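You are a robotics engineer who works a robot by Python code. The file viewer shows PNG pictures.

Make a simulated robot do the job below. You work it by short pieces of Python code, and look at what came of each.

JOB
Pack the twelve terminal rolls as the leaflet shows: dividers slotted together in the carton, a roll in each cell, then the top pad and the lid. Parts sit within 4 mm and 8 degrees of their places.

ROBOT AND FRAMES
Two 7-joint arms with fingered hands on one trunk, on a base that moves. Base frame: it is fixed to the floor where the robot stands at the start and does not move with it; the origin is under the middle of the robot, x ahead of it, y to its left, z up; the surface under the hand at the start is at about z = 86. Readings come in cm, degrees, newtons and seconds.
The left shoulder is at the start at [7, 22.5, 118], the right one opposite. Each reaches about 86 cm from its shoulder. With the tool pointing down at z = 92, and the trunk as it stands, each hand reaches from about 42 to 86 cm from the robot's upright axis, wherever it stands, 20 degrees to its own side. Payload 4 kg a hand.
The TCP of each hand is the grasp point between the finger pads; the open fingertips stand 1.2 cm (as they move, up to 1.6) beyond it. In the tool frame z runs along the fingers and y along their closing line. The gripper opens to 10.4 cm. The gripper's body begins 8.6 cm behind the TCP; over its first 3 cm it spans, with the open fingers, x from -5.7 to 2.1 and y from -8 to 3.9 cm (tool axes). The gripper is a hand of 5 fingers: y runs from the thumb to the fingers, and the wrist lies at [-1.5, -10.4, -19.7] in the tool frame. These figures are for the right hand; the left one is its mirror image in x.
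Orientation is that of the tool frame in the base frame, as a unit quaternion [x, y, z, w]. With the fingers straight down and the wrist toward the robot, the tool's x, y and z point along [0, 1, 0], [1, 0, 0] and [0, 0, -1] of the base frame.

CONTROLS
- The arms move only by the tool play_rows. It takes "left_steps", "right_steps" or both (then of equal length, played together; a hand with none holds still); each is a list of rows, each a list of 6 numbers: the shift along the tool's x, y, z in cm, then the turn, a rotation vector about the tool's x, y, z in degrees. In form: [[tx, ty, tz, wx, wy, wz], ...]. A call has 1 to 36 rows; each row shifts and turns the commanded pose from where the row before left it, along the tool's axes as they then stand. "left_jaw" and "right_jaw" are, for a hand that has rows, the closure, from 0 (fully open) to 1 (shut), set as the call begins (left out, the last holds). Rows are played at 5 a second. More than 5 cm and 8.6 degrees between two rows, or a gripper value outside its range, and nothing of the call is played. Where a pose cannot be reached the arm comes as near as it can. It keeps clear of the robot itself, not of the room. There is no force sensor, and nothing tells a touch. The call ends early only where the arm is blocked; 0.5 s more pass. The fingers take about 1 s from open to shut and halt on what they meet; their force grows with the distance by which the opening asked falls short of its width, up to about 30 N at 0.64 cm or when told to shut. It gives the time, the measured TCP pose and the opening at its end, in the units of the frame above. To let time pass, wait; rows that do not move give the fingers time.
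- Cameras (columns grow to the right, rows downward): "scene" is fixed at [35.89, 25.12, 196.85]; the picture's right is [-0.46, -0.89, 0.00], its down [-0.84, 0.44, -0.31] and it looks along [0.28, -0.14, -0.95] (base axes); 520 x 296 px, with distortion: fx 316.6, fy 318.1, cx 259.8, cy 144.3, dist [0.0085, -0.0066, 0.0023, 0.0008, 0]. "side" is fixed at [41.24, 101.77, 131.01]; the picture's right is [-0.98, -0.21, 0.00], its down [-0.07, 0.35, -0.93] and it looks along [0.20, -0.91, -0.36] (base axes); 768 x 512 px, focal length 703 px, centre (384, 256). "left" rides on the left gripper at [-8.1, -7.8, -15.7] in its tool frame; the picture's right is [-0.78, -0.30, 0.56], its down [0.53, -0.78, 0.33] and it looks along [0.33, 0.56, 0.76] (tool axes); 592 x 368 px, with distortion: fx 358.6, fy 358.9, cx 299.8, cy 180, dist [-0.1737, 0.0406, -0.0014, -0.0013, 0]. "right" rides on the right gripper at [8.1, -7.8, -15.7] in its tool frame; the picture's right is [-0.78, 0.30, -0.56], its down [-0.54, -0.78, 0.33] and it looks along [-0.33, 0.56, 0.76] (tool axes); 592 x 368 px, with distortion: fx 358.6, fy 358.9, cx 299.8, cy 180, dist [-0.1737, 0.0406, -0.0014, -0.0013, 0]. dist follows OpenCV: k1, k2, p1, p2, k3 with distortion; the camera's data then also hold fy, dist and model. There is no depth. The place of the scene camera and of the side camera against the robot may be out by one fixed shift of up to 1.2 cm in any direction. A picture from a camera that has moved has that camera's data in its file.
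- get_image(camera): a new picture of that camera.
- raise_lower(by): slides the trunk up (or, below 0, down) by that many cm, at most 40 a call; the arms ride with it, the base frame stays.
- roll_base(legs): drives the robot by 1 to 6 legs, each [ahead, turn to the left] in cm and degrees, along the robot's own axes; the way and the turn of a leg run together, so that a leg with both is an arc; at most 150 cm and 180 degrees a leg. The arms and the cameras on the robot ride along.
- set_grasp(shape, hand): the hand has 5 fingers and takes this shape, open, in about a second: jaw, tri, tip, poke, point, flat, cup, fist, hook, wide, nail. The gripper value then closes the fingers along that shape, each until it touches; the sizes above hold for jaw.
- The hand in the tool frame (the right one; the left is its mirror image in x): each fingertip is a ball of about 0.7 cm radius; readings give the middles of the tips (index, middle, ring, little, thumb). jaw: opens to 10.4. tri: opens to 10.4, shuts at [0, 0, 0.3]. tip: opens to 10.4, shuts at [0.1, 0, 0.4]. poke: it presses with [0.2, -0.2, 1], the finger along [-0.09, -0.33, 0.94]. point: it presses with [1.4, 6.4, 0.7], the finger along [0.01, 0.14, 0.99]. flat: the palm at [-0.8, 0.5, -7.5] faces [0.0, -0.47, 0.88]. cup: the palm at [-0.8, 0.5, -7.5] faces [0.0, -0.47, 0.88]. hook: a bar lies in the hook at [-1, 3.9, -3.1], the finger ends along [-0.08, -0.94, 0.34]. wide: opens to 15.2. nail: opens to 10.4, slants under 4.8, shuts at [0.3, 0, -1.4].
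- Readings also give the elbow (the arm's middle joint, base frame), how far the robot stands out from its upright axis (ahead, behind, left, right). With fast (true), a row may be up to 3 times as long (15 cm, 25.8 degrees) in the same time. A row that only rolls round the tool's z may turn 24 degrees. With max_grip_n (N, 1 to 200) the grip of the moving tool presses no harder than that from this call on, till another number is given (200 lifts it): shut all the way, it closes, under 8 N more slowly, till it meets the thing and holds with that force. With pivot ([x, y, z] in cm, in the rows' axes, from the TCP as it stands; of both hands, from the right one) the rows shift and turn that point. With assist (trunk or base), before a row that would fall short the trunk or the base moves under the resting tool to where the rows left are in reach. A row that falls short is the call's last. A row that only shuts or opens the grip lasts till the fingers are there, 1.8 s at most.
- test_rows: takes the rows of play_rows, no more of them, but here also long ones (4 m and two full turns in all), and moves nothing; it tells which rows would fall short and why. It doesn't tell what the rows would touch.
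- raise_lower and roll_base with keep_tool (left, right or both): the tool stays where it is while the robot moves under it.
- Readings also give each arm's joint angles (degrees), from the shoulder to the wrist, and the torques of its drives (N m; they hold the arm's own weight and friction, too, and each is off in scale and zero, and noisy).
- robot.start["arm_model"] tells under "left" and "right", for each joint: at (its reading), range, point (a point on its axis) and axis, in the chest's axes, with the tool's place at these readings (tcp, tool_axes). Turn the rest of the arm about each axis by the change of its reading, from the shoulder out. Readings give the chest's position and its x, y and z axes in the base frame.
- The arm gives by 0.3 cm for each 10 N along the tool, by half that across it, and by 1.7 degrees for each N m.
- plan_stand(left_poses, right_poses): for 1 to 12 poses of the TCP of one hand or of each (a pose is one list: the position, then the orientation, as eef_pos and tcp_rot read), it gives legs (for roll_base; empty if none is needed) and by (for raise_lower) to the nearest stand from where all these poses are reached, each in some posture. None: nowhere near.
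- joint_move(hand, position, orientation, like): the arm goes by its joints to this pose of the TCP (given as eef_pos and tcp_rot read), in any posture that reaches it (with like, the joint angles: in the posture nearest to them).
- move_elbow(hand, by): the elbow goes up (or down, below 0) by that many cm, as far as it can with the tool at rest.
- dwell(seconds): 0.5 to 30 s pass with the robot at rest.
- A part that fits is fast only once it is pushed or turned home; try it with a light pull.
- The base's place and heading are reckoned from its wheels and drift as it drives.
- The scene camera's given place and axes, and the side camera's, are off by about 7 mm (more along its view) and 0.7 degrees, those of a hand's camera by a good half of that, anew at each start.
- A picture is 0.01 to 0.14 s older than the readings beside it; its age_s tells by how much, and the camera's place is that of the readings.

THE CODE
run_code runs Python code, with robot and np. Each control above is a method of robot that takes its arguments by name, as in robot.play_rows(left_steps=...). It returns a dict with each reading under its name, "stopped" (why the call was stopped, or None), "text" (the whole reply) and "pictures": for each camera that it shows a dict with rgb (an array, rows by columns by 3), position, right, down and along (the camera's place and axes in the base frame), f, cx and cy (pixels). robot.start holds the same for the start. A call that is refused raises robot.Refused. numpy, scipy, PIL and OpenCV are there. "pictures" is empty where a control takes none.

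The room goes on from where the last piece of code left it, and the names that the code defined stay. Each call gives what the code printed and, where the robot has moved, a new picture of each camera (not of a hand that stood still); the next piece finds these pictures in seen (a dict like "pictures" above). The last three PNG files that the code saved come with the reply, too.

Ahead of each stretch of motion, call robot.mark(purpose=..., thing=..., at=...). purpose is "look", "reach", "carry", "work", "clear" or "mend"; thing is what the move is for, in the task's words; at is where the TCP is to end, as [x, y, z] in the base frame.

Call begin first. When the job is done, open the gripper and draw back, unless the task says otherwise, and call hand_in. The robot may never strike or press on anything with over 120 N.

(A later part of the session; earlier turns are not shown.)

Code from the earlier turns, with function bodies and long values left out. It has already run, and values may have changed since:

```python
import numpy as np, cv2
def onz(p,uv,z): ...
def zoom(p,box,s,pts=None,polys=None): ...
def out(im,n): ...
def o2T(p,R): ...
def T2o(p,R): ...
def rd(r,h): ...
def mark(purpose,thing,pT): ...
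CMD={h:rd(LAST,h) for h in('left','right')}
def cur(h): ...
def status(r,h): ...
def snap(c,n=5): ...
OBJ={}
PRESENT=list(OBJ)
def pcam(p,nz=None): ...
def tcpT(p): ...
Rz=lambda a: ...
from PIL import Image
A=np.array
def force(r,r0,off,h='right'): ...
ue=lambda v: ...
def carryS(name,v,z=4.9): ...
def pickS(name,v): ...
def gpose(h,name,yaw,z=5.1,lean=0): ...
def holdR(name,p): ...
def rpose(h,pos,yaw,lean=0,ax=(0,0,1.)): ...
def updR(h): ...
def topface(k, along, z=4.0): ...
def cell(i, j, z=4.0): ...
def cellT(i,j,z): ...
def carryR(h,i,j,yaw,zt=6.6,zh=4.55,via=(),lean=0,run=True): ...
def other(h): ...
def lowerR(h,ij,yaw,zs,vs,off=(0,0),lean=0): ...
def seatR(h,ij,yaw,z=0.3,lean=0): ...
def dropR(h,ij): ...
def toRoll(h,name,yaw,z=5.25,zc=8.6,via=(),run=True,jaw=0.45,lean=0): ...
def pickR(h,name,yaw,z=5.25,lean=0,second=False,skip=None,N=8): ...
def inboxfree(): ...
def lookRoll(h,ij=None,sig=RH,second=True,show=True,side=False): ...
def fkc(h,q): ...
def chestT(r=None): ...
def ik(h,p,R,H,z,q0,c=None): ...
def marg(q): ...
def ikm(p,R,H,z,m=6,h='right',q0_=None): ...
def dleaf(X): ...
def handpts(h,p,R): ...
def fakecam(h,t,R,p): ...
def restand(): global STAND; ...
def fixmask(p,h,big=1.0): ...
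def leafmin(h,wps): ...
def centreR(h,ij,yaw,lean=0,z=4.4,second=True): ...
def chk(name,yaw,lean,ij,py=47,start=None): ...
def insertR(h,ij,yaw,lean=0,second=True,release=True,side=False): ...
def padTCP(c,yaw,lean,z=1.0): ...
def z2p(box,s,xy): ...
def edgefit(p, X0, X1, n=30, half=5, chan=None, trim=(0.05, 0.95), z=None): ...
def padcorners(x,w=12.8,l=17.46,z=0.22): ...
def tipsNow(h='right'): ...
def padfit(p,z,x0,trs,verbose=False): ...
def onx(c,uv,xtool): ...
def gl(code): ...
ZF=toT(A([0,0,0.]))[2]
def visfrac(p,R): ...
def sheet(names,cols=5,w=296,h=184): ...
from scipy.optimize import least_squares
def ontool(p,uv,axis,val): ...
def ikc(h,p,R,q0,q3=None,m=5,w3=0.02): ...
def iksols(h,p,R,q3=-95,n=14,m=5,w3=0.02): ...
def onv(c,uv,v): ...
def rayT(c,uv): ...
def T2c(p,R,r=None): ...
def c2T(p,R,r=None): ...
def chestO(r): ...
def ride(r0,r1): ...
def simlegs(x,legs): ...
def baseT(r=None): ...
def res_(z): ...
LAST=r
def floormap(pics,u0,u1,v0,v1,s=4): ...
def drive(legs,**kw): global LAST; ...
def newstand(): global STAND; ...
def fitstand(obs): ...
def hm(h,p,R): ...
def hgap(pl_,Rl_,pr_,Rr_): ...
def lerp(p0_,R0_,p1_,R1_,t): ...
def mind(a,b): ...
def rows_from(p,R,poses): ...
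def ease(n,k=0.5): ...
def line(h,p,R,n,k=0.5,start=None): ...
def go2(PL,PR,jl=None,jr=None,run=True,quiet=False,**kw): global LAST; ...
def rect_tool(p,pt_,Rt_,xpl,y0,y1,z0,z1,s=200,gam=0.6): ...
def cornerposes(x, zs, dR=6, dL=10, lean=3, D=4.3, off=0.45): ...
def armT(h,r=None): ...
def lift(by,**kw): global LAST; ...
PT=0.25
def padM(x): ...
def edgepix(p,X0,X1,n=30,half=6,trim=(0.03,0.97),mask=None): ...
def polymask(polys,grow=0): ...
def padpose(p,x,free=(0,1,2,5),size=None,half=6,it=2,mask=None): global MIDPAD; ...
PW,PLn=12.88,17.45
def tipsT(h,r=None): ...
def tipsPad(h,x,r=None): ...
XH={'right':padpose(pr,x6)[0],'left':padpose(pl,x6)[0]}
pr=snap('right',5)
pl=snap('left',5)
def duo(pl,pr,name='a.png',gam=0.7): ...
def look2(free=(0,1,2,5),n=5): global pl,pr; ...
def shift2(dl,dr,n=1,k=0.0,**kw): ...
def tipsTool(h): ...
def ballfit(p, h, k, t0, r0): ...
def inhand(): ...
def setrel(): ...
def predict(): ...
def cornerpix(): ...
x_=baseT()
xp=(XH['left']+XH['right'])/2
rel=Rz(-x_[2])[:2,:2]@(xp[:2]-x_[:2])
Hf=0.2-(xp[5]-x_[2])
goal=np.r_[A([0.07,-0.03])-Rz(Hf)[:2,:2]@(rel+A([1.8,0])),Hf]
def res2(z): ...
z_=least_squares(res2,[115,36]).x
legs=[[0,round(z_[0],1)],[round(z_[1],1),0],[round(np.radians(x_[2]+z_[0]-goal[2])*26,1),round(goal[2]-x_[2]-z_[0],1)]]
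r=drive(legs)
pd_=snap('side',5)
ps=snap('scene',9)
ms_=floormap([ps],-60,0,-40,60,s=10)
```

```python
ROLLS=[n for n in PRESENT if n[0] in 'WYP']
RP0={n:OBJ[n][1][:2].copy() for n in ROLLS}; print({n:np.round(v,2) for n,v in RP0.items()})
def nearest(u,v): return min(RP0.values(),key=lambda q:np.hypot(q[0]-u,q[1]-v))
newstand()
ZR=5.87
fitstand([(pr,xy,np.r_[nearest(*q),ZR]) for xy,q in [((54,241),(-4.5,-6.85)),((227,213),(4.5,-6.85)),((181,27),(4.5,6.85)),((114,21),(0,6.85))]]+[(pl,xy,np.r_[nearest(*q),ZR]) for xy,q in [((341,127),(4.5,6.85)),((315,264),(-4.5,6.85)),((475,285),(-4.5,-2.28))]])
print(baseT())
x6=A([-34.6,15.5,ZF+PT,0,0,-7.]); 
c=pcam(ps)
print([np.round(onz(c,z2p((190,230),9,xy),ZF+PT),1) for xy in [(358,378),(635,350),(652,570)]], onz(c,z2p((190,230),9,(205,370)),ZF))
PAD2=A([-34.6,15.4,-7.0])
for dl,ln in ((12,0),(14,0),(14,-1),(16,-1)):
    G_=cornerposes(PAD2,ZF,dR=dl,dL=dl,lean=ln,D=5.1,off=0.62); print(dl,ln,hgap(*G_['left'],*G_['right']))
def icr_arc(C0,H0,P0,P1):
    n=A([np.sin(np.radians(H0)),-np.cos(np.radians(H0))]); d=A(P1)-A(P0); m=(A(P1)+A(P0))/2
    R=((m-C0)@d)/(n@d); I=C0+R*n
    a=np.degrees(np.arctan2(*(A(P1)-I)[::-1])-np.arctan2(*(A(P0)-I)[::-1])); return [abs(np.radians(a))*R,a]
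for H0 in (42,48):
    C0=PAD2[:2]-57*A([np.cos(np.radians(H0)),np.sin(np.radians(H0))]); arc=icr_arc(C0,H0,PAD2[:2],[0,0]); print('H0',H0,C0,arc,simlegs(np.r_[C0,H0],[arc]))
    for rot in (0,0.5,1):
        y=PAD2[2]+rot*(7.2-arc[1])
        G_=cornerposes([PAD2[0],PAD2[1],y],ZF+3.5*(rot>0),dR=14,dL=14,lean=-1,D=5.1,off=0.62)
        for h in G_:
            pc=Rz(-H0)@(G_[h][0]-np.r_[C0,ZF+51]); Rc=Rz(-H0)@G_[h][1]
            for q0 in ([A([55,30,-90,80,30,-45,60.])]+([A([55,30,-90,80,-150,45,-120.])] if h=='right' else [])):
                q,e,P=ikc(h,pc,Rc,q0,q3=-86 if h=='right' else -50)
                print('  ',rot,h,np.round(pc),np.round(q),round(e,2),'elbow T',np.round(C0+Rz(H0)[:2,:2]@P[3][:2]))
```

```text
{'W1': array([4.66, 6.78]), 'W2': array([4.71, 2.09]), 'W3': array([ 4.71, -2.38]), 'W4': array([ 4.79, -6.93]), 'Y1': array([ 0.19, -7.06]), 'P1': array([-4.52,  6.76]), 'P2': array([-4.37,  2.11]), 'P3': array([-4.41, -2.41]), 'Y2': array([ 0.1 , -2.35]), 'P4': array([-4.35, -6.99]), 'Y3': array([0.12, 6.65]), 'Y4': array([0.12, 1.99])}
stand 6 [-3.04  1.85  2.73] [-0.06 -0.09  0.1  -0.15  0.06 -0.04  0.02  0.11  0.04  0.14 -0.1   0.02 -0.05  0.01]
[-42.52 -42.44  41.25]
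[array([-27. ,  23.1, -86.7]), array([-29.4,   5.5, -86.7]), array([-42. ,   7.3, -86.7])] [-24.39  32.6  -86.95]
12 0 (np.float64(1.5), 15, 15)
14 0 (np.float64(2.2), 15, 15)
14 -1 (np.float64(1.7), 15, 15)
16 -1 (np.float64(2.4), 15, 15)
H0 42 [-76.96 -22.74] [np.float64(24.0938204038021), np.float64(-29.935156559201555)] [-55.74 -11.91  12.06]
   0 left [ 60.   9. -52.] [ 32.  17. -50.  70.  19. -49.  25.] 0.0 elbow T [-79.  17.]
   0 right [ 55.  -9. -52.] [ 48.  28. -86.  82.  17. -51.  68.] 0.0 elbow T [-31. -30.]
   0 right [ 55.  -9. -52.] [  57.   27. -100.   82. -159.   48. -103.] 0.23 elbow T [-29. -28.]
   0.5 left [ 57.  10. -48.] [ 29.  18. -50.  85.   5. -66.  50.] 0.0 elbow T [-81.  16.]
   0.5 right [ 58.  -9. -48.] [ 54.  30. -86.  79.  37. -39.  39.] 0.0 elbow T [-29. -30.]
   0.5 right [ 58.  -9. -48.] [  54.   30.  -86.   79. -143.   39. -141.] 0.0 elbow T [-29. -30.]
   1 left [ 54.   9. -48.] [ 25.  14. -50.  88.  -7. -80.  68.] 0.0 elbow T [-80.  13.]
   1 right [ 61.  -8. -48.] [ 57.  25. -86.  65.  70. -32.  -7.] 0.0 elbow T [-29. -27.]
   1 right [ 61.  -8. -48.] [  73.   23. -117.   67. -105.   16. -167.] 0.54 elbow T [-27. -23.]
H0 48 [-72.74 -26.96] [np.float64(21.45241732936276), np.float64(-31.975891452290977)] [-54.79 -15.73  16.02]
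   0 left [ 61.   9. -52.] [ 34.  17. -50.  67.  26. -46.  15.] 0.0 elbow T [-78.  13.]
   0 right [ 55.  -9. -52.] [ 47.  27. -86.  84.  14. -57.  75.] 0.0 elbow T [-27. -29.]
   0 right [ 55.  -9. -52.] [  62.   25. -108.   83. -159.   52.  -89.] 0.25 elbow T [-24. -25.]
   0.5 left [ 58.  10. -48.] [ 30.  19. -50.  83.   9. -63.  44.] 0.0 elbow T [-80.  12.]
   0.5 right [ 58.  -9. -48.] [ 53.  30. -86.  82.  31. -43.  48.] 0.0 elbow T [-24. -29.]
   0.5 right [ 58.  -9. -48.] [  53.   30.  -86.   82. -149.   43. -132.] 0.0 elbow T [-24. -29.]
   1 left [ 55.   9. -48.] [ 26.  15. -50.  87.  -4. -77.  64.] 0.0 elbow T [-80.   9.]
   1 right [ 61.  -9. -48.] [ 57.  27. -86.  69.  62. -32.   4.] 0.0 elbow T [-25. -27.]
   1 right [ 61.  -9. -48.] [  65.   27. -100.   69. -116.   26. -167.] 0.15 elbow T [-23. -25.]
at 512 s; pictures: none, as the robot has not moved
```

```python
x_=baseT(); H0=42.5
goal=np.r_[PAD2[:2]-60*A([np.cos(np.radians(H0)),np.sin(np.radians(H0))]),H0]
def mk(z): 
    t2=goal[2]-x_[2]-z[0]
    return [[-abs(np.radians(z[0]))*6,z[0]],[z[1],0],[-abs(np.radians(t2))*6,t2]]
z_=least_squares(lambda z:simlegs(x_,mk(z))[:2]-goal[:2],[-70,-25]).x
legs=np.round(mk(z_),1).tolist(); print(goal,legs,simlegs(x_,legs[:1]),simlegs(x_,legs[:2]))
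mark('mend','top pad',A([-29.5,6.5,ZF]))
r=drive(legs)
pr=snap('right',5); pl=snap('left',5); ps=snap('scene',5)
out(zoom(pr,(0,0,592,368),2),'a.png'); out(zoom(pl,(0,0,592,368),2),'b.png')
```

```text
[-78.84 -25.14  42.5 ] [[-8.6, -81.7], [-27.0, 0.0], [-8.7, 83.0]] [-50.41 -42.5  -40.45] [-70.95 -24.98 -40.45]
stopped: None t 520.8 base [-79.04 -25.64  43.65] [66.0, 27.0, 39.4, 42.9]
at 521 s; pictures: scene, right, left, side, a.png, b.png
```

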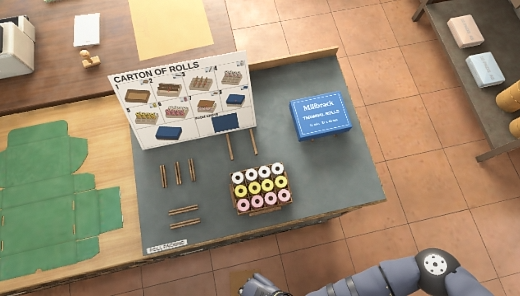

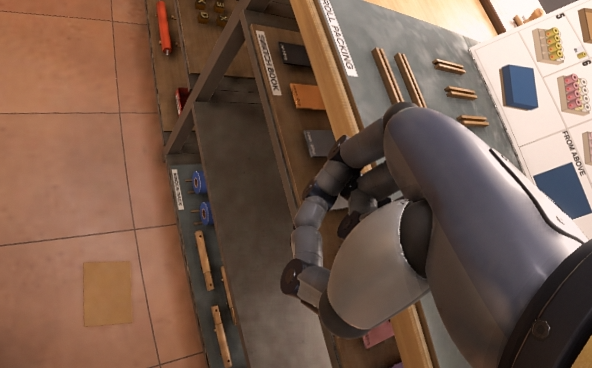

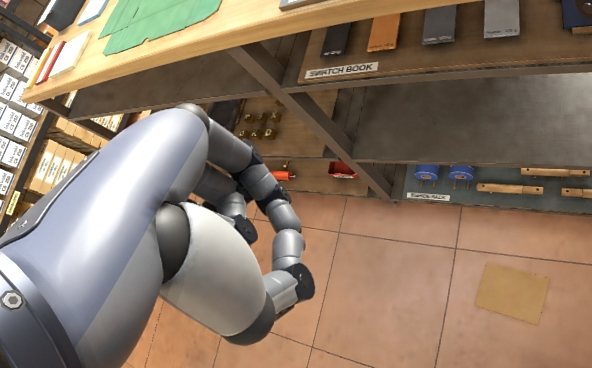

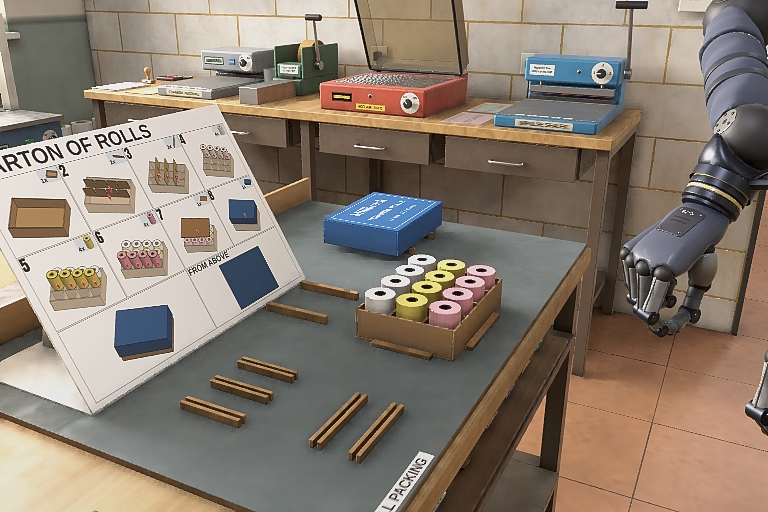

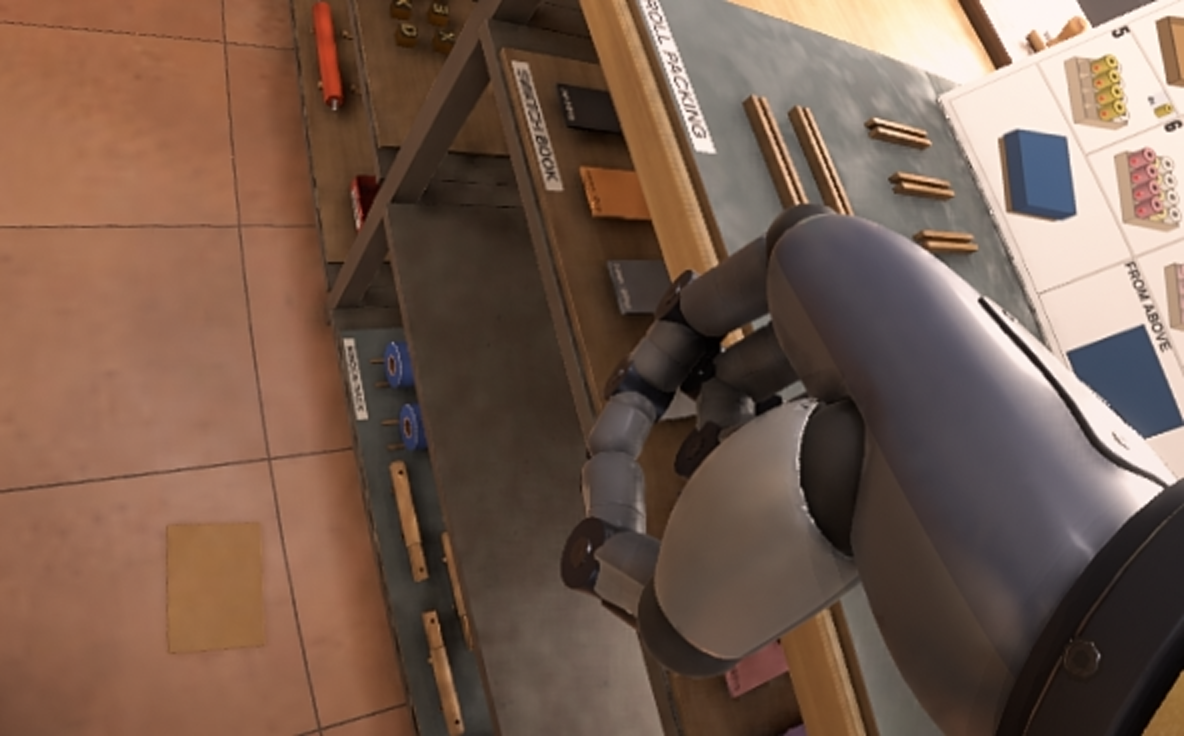

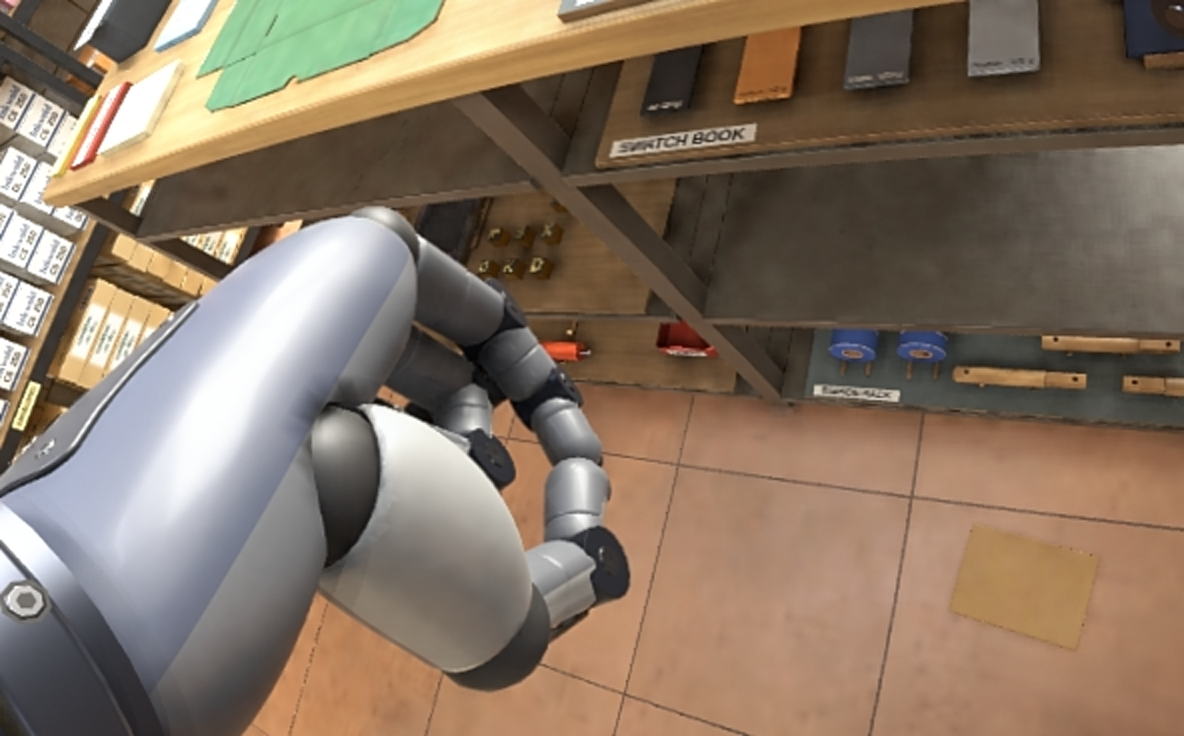

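```python
newstand()
fitstand([(pr,z2p((0,0),2,xy),(u,v,ZF)) for xy,(u,v) in [((269,458),(-24.2,32.45)),((319,730),(-24.2,-7.6)),((240,225),(-24.2,72.45))]]+[(pl,z2p((0,0),2,xy),(u,v,ZF)) for xy,(u,v) in [((911,497),(-24.2,32.45)),((680,465),(-24.2,72.45))]])
print(baseT())
x6=A([-34.6,15.4,ZF+PT,0,0,-7.])
for h,p in(('left',pl),('right',pr)):
    XH[h],info=padpose(p,x6,free=(0,1,5),half=8); print(XH[h],[i[2:] for i in info])
PAD2=((XH['left']+XH['right'])/2)[[0,1,5]]
bt=baseT(); print('pad rel',Rz(-bt[2])[:2,:2]@(PAD2[:2]-bt[:2]),PAD2[2]-bt[2])
GK=dict(dR=15,dL=13,lean=-0.7,D=5.1,off=0.62)
G_=cornerposes(PAD2,ZF,**GK); print(hgap(*G_['left'],*G_['right']))
DROP=93.0
up=A([0,0,DROP+3.0])
PL_=line('left',G_['left'][0]+up,G_['left'][1],4); PR_=line('right',G_['right'][0]+up,G_['right'][1],4)
def rotabout(P,c,ang,d=(0,0,0)):
    Rr=Rz(ang); return (A(c)+Rr@(P[0]-A(c))+A(d),Rr@P[1])
dn=A([0,0,DROP])
PL2=PL_+[(G_['left'][0]+dn,G_['left'][1])]; PR2=PR_+[(G_['right'][0]+dn,G_['right'][1])]
cen=np.r_[PAD2[:2],0]; fw=A([np.cos(np.radians(bt[2])),np.sin(np.radians(bt[2])),0])
for t in np.linspace(0,1,11):
    PL2.append(rotabout((G_['left'][0]+dn,G_['left'][1]),cen,37*t,A([0,0,3.5])-5*t*fw)); PR2.append(rotabout((G_['right'][0]+dn,G_['right'][1]),cen,37*t,A([0,0,3.5])-5*t*fw))
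go2(PL2,PR2,run=False)
```

```text
stand 7 [-3.22  2.27  2.8 ] [ 0.09  0.21  0.01  0.    0.15  0.31 -0.11 -0.07 -0.14 -0.46]
[-79.28 -25.37  43.71]
[-34.36  15.32 -86.7    0.     0.    -7.28] [(30, -0.204, 0.171), (30, -0.035, 0.121), (30, 0.057, 0.108), (30, 0.069, 0.051)]
[-34.44  15.57 -86.7    0.     0.    -7.46] [(30, -0.021, 0.174), (30, -0.058, 0.23), (30, 0.176, 0.214), (30, 0.039, 0.032)]
pad rel [60.64 -1.51] -51.08011848879898
(np.float64(1.9), 15, 15)
16 rows; gap 1.8 every row is in reach
left fingertips at the last pose, as now bent (base frame): [[18.1, 41.2, 97.4], [16.8, 41.5, 101.8], [15.5, 42.6, 102.5], [14.6, 43.4, 103.0], [17.1, 40.6, 97.6]]
right fingertips at the last pose, as now bent (base frame): [[30.9, 28.9, 97.4], [32.0, 27.9, 101.7], [33.5, 27.3, 102.4], [34.5, 26.8, 102.9], [30.8, 27.9, 97.5]]
at 521 s; pictures: scene, side
```

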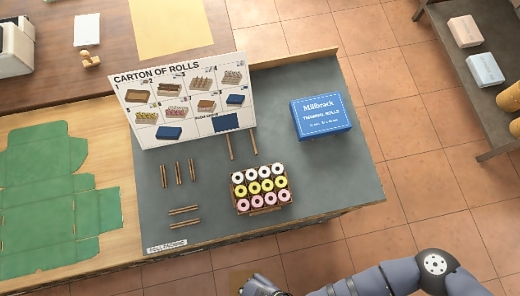

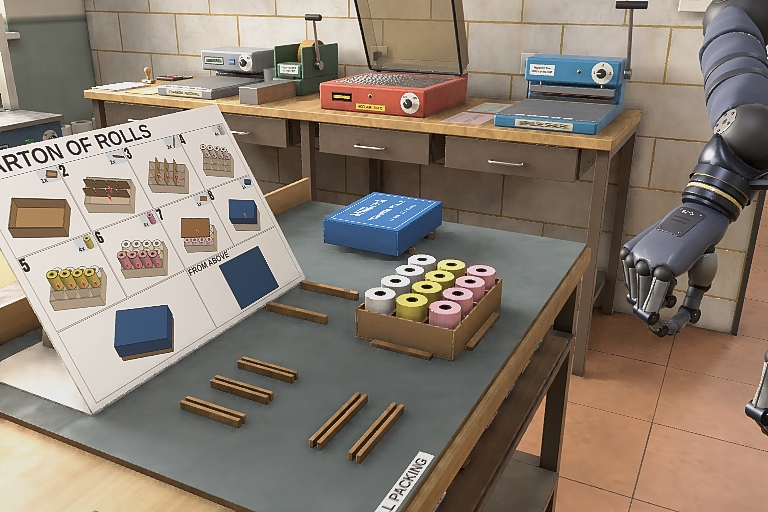

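```python
r=go2(PL_,PR_,jl=0.548,jr=0.548,max_grip_n=200)
print(np.round(armT('left')[3]),np.round(armT('right')[3]),r['trunk travel left (down, up)'])
for by in (-40,-40,-12.8):
    if r['stopped']: break
    r=lift(by)
for h in XH: XH[h]=A([PAD2[0],PAD2[1],ZF+PT,0,0,PAD2[2]])
look2()
print(r['left_fingertips'],r['right_fingertips'])
```

```text
left t 522.7 at [-38.37  24.14   8.58] rot [ 1.32  0.24 24.66] err [-0.12 -0.05  0.1 ] [0.46 0.47 0.02] w 4.82 elbow [-74.  18.  33.] q [38.8, 14.4, -50.7, 65.3, 23.7, -50.2, 21.7]  
right t 522.7 at [-29.46   7.57   8.54] rot [-1.02 -0.01 52.34] err [-0.07 -0.    0.06] [-0.19 -0.27 -0.29] w 4.75 elbow [-29. -30.  39.] q [53.1, 28.2, -87.0, 81.2, -156.9, 51.6, -113.8]  
[-78.  15.  33.] [-31. -30.  39.] [-93.6, 0.4]
stopped: None t 528.0 [-53.6, 40.4]
left t 528.0 at [-38.32  24.17 -31.33] rot [ 1.15  0.25 24.66] err [0.02 0.13 0.07] [0.31 0.42 0.03] w 4.82 elbow [-74.  18.  -7.] q [39.1, 14.6, -51.1, 65.3, 23.9, -50.1, 22.0]  
right t 528.0 at [-29.46   7.57 -31.31] rot [-1.02 -0.01 52.34] err [0.03 0.15 0.09] [-0.19 -0.27 -0.28] w 4.75 elbow [-29. -30.  -1.] q [53.3, 28.3, -87.0, 81.3, -156.8, 51.6, -113.8]  
stopped: None t 533.5 [-13.6, 80.4]
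left t 533.5 at [-38.38  24.23 -71.37] rot [ 1.15  0.25 24.66] err [-0.1   0.17  0.03] [0.31 0.42 0.03] w 4.82 elbow [-74.  18. -47.] q [39.2, 14.7, -51.2, 65.5, 23.9, -50.2, 22.2]  
right t 533.5 at [-29.57   7.41 -71.31] rot [-1.02 -0.01 52.34] err [-0.14 -0.03  0.1 ] [-0.19 -0.27 -0.28] w 4.75 elbow [-29. -30. -41.] q [53.3, 28.3, -86.9, 81.4, -156.7, 51.7, -114.0]  
stopped: None t 535.5 [-0.8, 93.2]
left t 535.5 at [-38.24  24.15 -84.21] rot [ 1.14  0.09 24.66] err [0.01 0.03 0.08] [0.37 0.26 0.03] w 4.82 elbow [-74.  18. -60.] q [39.2, 14.7, -51.4, 65.3, 24.0, -50.1, 22.2]  
right t 535.5 at [-29.36   7.56 -84.12] rot [-1.02 -0.01 52.34] err [0.05 0.06 0.17] [-0.19 -0.27 -0.28] w 4.75 elbow [-29. -30. -54.] q [53.1, 28.3, -86.7, 81.4, -156.8, 51.8, -114.1]  
right [-34.58  15.08   0.09   0.     0.    -7.43] idx off edge 1.14 from corner 4.56 z 4.17 | thumb off edge 0.75 from corner 2.00 z 4.17 [0.047, 0.015, 0.009, 0.014]
left [-34.51  15.09   0.08   0.     0.    -7.42] idx off edge 1.30 from corner 4.23 z 4.09 | thumb off edge 1.04 from corner 1.93 z 4.05 [0.029, 0.013, 0.037]
[[-0.09, 3.06, -1.43], [0.94, -0.48, -4.7], [2.59, -0.71, -5.52], [3.65, -0.87, -6.15], [-0.03, -3.12, -1.38]] [[0.05, 2.98, -1.43], [-0.8, -0.42, -4.7], [-2.5, -0.73, -5.6], [-3.63, -0.91, -6.17], [0.09, -3.19, -1.43]]
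at 536 s; pictures: scene, right, left, side, a.png
```

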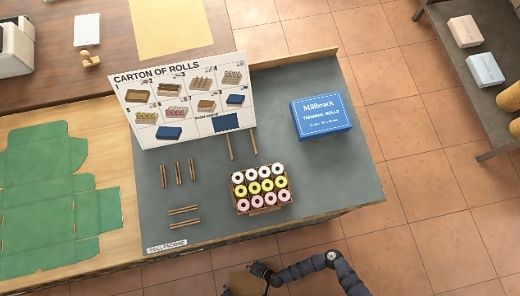

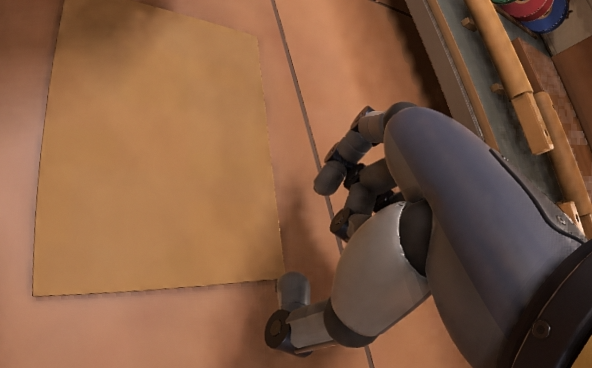

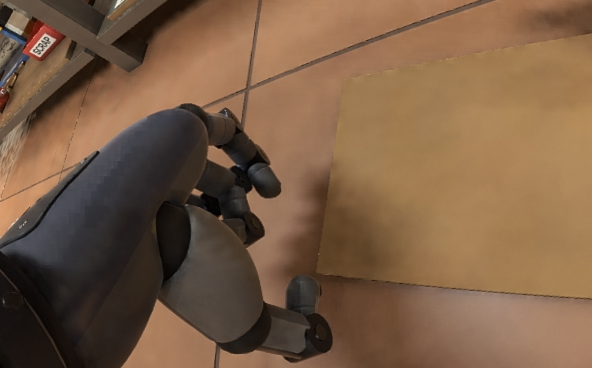

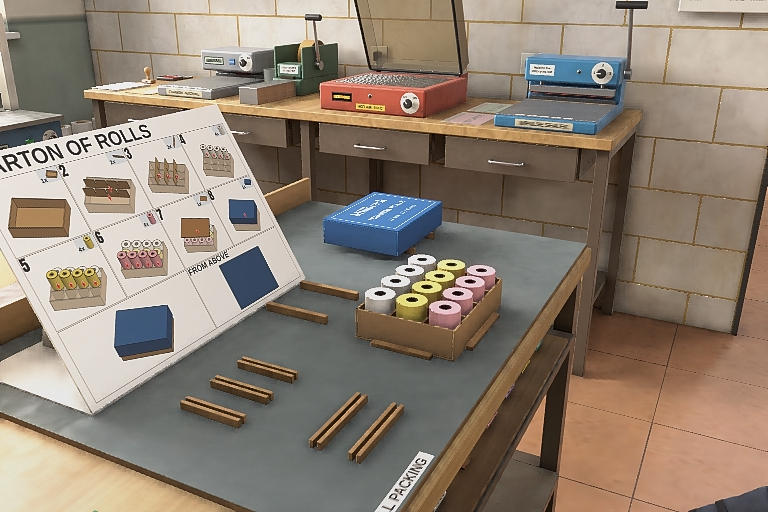

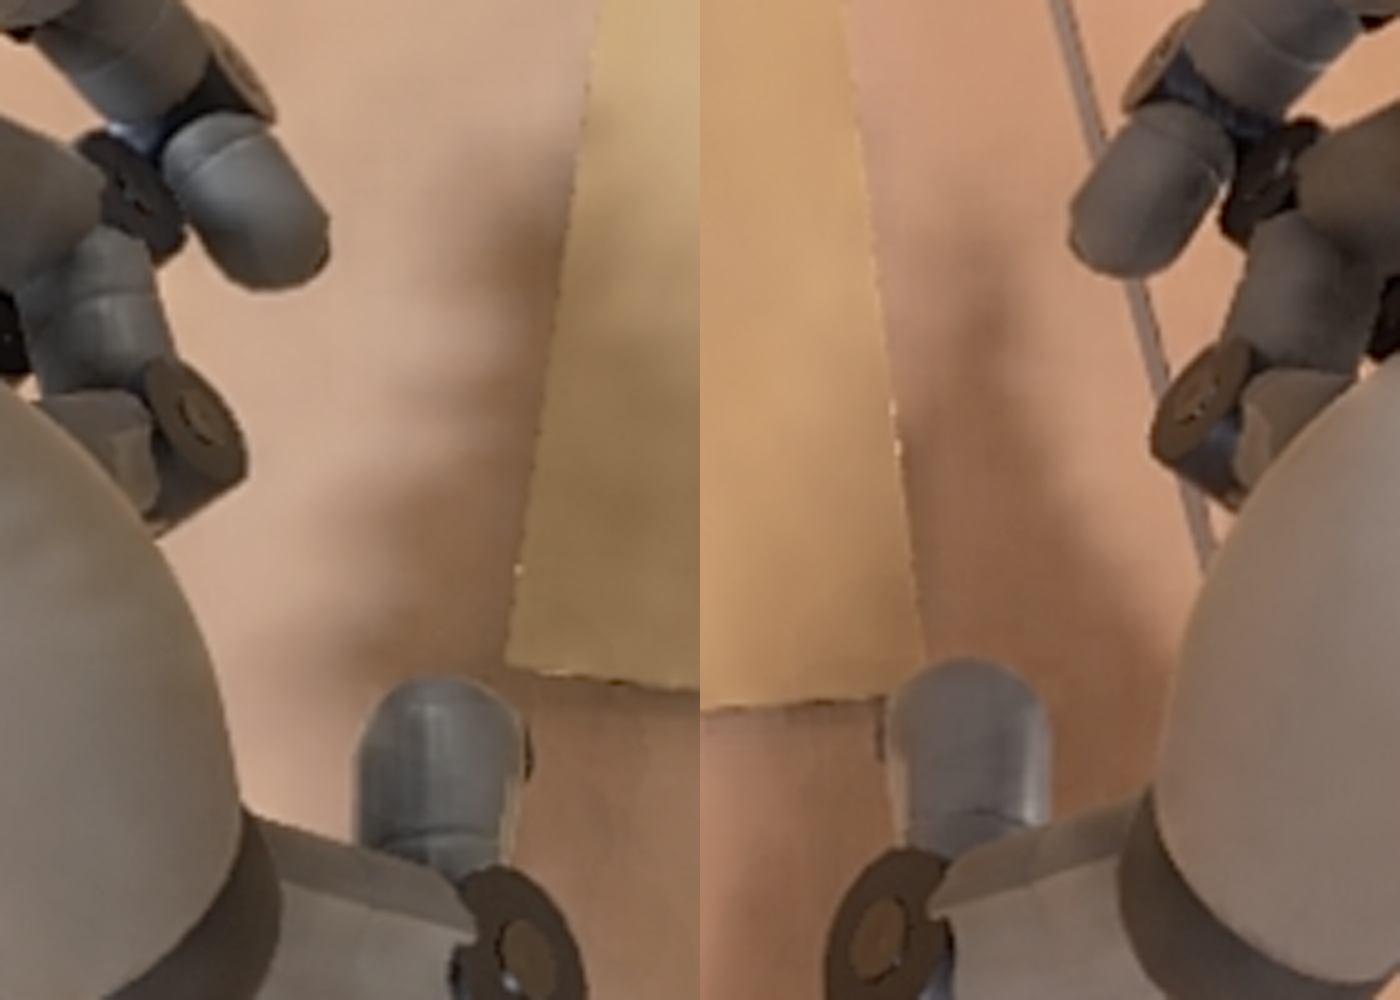

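```python
def synccmd(w=0.6):
    for h in('left','right'):
        m=o2T(*rd(LAST,h)); c_=cur(h)
        p_,R_=lerp(c_[0],c_[1],m[0],m[1],w); CMD[h]=tuple(T2o(p_,R_))
synccmd()
GG={h:cornerposes([XH[h][0],XH[h][1],XH[h][5]],XH[h][2]-PT,**GK)[h] for h in XH}
dz=A([0,0,0.55])
r=go2(line('left',GG['left'][0]+dz,GG['left'][1],4,0.6),line('right',GG['right'][0]+dz,GG['right'][1],4,0.6))
look2()
```

```text
left t 537.3 at [-38.6   24.03 -86.86] rot [ 0.82  0.11 24.33] err [-0.26  0.18  0.03] [ 0.06  0.15 -0.24] w 4.82 elbow [-74.  17. -60.] q [38.2, 13.4, -51.6, 60.7, 24.2, -45.5, 20.8]  
right t 537.3 at [-29.86   7.25 -86.89] rot [-0.62  0.2  52.34] err [-0.28  0.05 -0.01] [-0.11  0.18 -0.22] w 4.75 elbow [-30. -30. -55.] q [50.9, 27.0, -87.3, 77.5, -158.7, 48.3, -113.1]  
right [-34.45  15.09   0.06   0.     0.    -7.4 ] idx off edge 0.57 from corner 4.15 z 1.42 | thumb off edge 1.16 from corner 2.57 z 1.44 [0.044, 0.01, 0.011]
left [-34.59  14.95   0.     0.     0.    -7.71] idx off edge 1.26 from corner 3.90 z 1.51 | thumb off edge 1.37 from corner 1.96 z 1.47 [0.041, 0.01, 0.033]
at 537 s; pictures: scene, right, left, side, a.png
```

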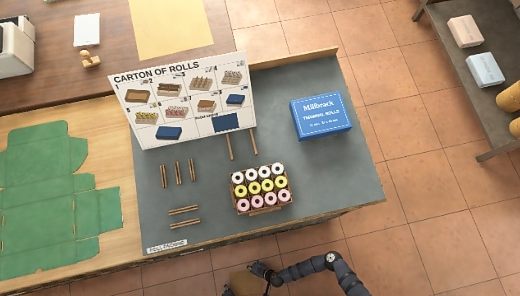

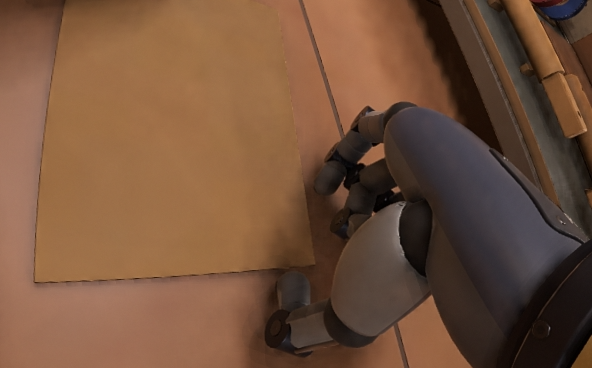

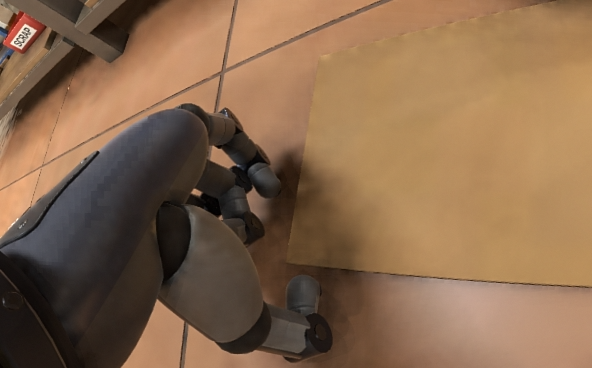

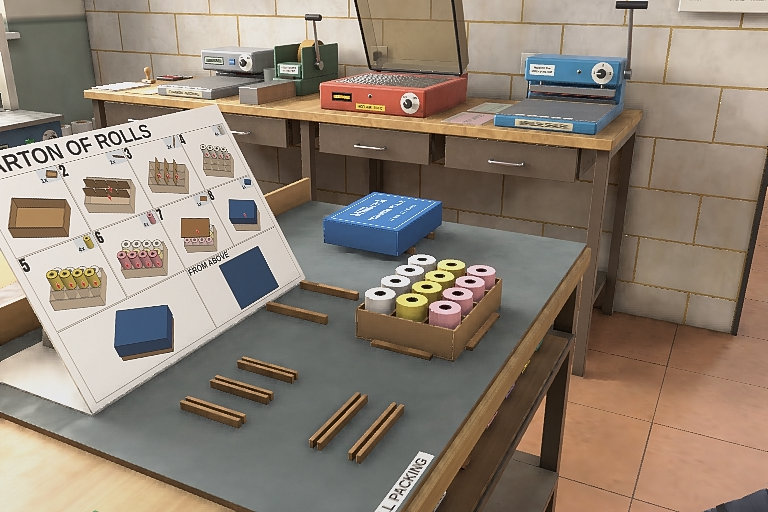

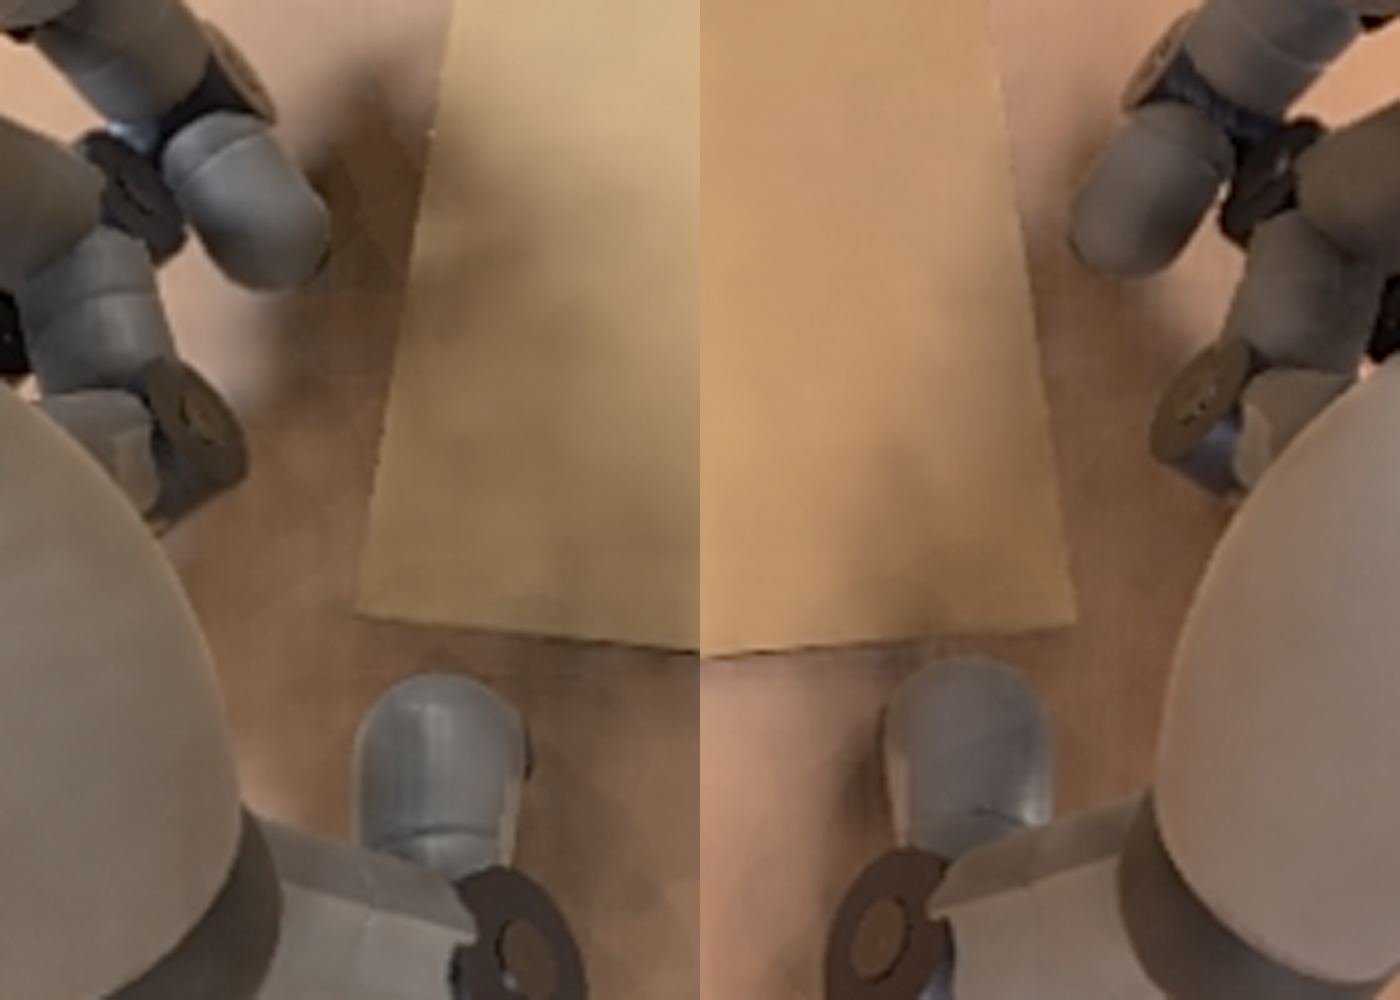

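```python
def offs(h,x=None,p=None,tips=None):
    x=XH[h] if x is None else x; p=p or (pl if h=='left' else pr)
    pt_,Rt_=tcpT(p); tips=A(LAST[h+'_fingertips'])[[0,4]] if tips is None else tips
    L_=(pt_+tips@Rt_.T-x[:3])@padM(x)
    if h=='left': return A([L_[0,1]-PLn/2,L_[0,0]+PW/2,L_[0,2]+PT,-L_[1,0]-PW/2,PLn/2-L_[1,1],L_[1,2]+PT])
    return A([L_[0,0]-PW/2,L_[0,1]+PLn/2,L_[0,2]+PT,-L_[1,1]-PLn/2,PW/2-L_[1,0],L_[1,2]+PT])
def tipsPad(h,x,r=None): return 'idx off %.2f corner %.2f z %.2f | thumb off %.2f corner %.2f z %.2f'%tuple(offs(h,x))
dd={}
for h in('left','right'):
    sg=1 if h=='right' else -1
    o=offs(h,tips=A([[sg*0.07,3.05,-1.40],[sg*0.07,-3.15,-1.46]])); print(h,o)
    ei,et=0.92-o[0],1.08-o[3]
    loc=A([-et,ei]) if h=='left' else A([ei,-et])
    dd[h]=np.r_[Rz(XH[h][5])[:2,:2]@loc,-(o[2]+o[5])/2+0.83-0.2]
print(dd)
(a,Ra),(b,Rb2)=cur('left'),cur('right')
PL_=[(a+dd['left']*A([0.8,0.8,0.25]),Ra),(a+dd['left']*A([1,1,0.65]),Ra),(a+dd['left'],Ra)]
PR_=[(b+dd['right']*A([0.8,0.8,0.25]),Rb2),(b+dd['right']*A([1,1,0.65]),Rb2),(b+dd['right'],Rb2)]
r=go2(PL_,PR_)
for h in('left','right'): print(h,tipsTool(h)[[0,4]],A(r[h+'_fingertips'])[[0,4]])
look2()
```

```text
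left [1.13 3.96 1.41 1.31 2.15 1.49]
right [0.67 4.23 1.41 1.12 2.46 1.5 ]
{'left': array([ 0.2 , -0.24, -0.82]), 'right': array([ 0.25,  0.01, -0.82])}
left t 538.4 at [-38.38  23.81 -87.54] rot [ 0.82  0.11 24.33] err [-0.23  0.21  0.17] [ 0.06  0.15 -0.24] w 4.62 elbow [-73.  16. -61.] q [38.2, 12.3, -51.8, 58.7, 23.7, -44.2, 20.7]  
right t 538.4 at [-29.61   7.32 -87.56] rot [-0.52  0.25 52.19] err [-0.27  0.1   0.14] [-0.08  0.3  -0.38] w 4.73 elbow [-30. -30. -55.] q [50.4, 26.3, -87.4, 75.7, -159.0, 47.0, -113.0]  
left [[-0.23  3.03 -1.3 ]
 [-0.27 -3.02 -1.29]] [[-0.1   3.   -1.39]
 [-0.03 -3.12 -1.38]]
right [[-0.08  3.01 -1.22]
 [-0.15 -3.15 -1.2 ]] [[ 0.05  2.98 -1.43]
 [ 0.09 -3.19 -1.43]]
right [-34.53  15.12   0.12   0.     0.    -7.42] idx off 0.88 corner 4.25 z 0.73 | thumb off 1.06 corner 2.28 z 0.75 [0.036, 0.012, 0.011]
left [-34.53  15.13  -0.04   0.     0.    -7.66] idx off 0.86 corner 4.24 z 0.73 | thumb off 0.99 corner 2.32 z 0.72 [0.043, 0.009, 0.038]
at 538 s; pictures: scene, right, left, side, a.png
```

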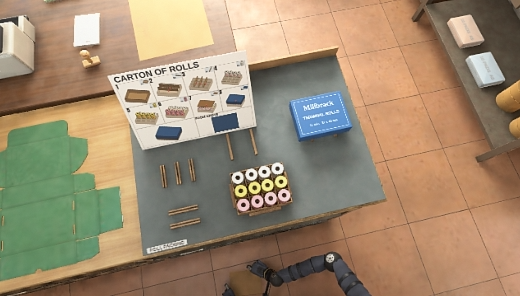

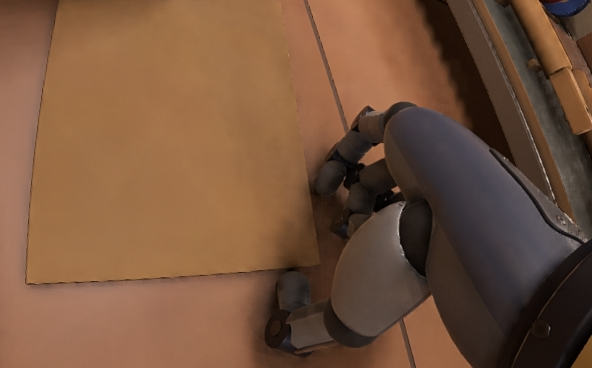

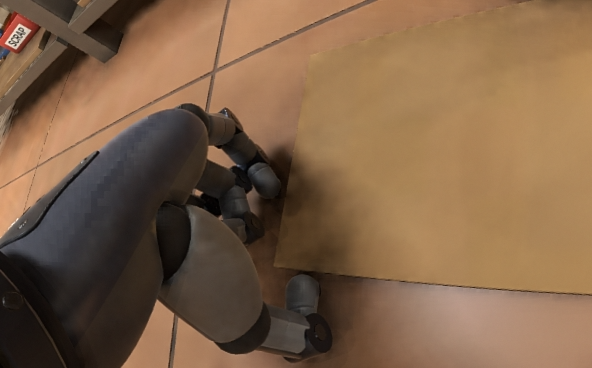

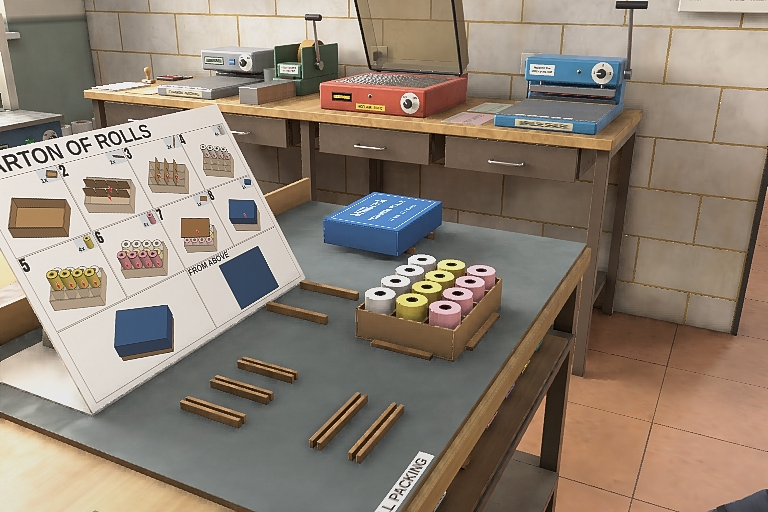

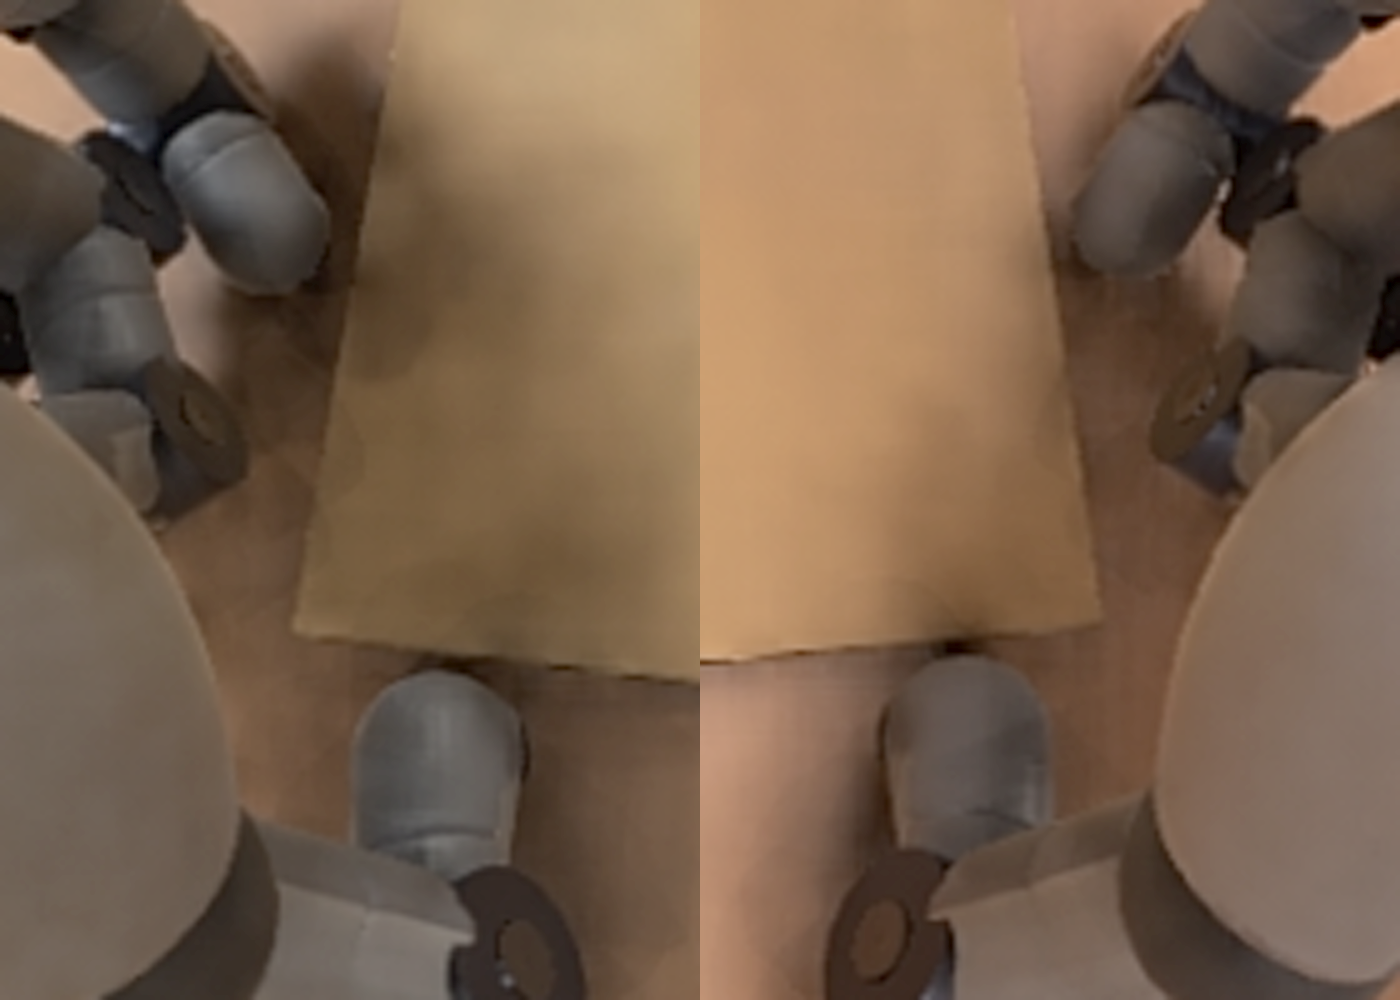

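```python
PRE=(pl,pr,{h:XH[h].copy() for h in XH},LAST)
r=shift2([0,0,0],[0,0,0],jl=0.74,jr=0.74)
for h in('left','right'): print(h,tipsTool(h)[[0,4]],A(r[h+'_fingertips'])[[0,4]]); force(r,PRE[3],A([0,0,-0.6]),h)
look2()
```

```text
left t 539.1 at [-38.39  23.86 -87.57] rot [ 0.82  0.11 24.33] err [-0.25  0.26  0.14] [ 0.06  0.15 -0.24] w 3.86 elbow [-73.  16. -61.] q [38.2, 12.4, -51.8, 58.7, 23.7, -44.2, 20.7]  
right t 539.1 at [-29.59   7.28 -87.6 ] rot [-0.62  0.2  52.19] err [-0.25  0.07  0.1 ] [-0.1   0.18 -0.38] w 4.06 elbow [-30. -30. -55.] q [50.4, 26.4, -87.4, 75.7, -159.1, 47.0, -113.0]  
left [[-0.43  2.6  -1.33]
 [-0.37 -2.63 -1.42]] [[-0.23  2.55 -1.35]
 [-0.11 -2.67 -1.49]]
[-0.53 -0.12 -0.35  0.43  0.18  0.04  0.07] force [-0.91 -0.91  0.12] res [-0.13  0.66 -0.07  0.11 -0.03  0.04  0.04]
right [[-0.06  2.53 -1.26]
 [-0.04 -2.71 -1.34]] [[ 0.07  2.71 -1.41]
 [ 0.12 -2.66 -1.49]]
[-0.15 -0.81 -0.03 -0.18  0.09 -0.14  0.01] force [ 1.22  0.97 -1.65] res [ 0.07 -0.35  0.06 -0.09  0.09  0.02 -0.02]
right [-34.39  15.21   0.12   0.     0.    -7.23] idx off 0.61 corner 3.87 z 0.66 | thumb off 0.73 corner 2.16 z 0.76 [0.041, 0.009, 0.01]
left [-34.41  15.27  -0.07   0.     0.    -7.31] idx off 0.42 corner 3.85 z 0.69 | thumb off 0.66 corner 2.22 z 0.83 [0.04, 0.008, 0.051]
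at 539 s; pictures: scene, right, left, side, a.png
```

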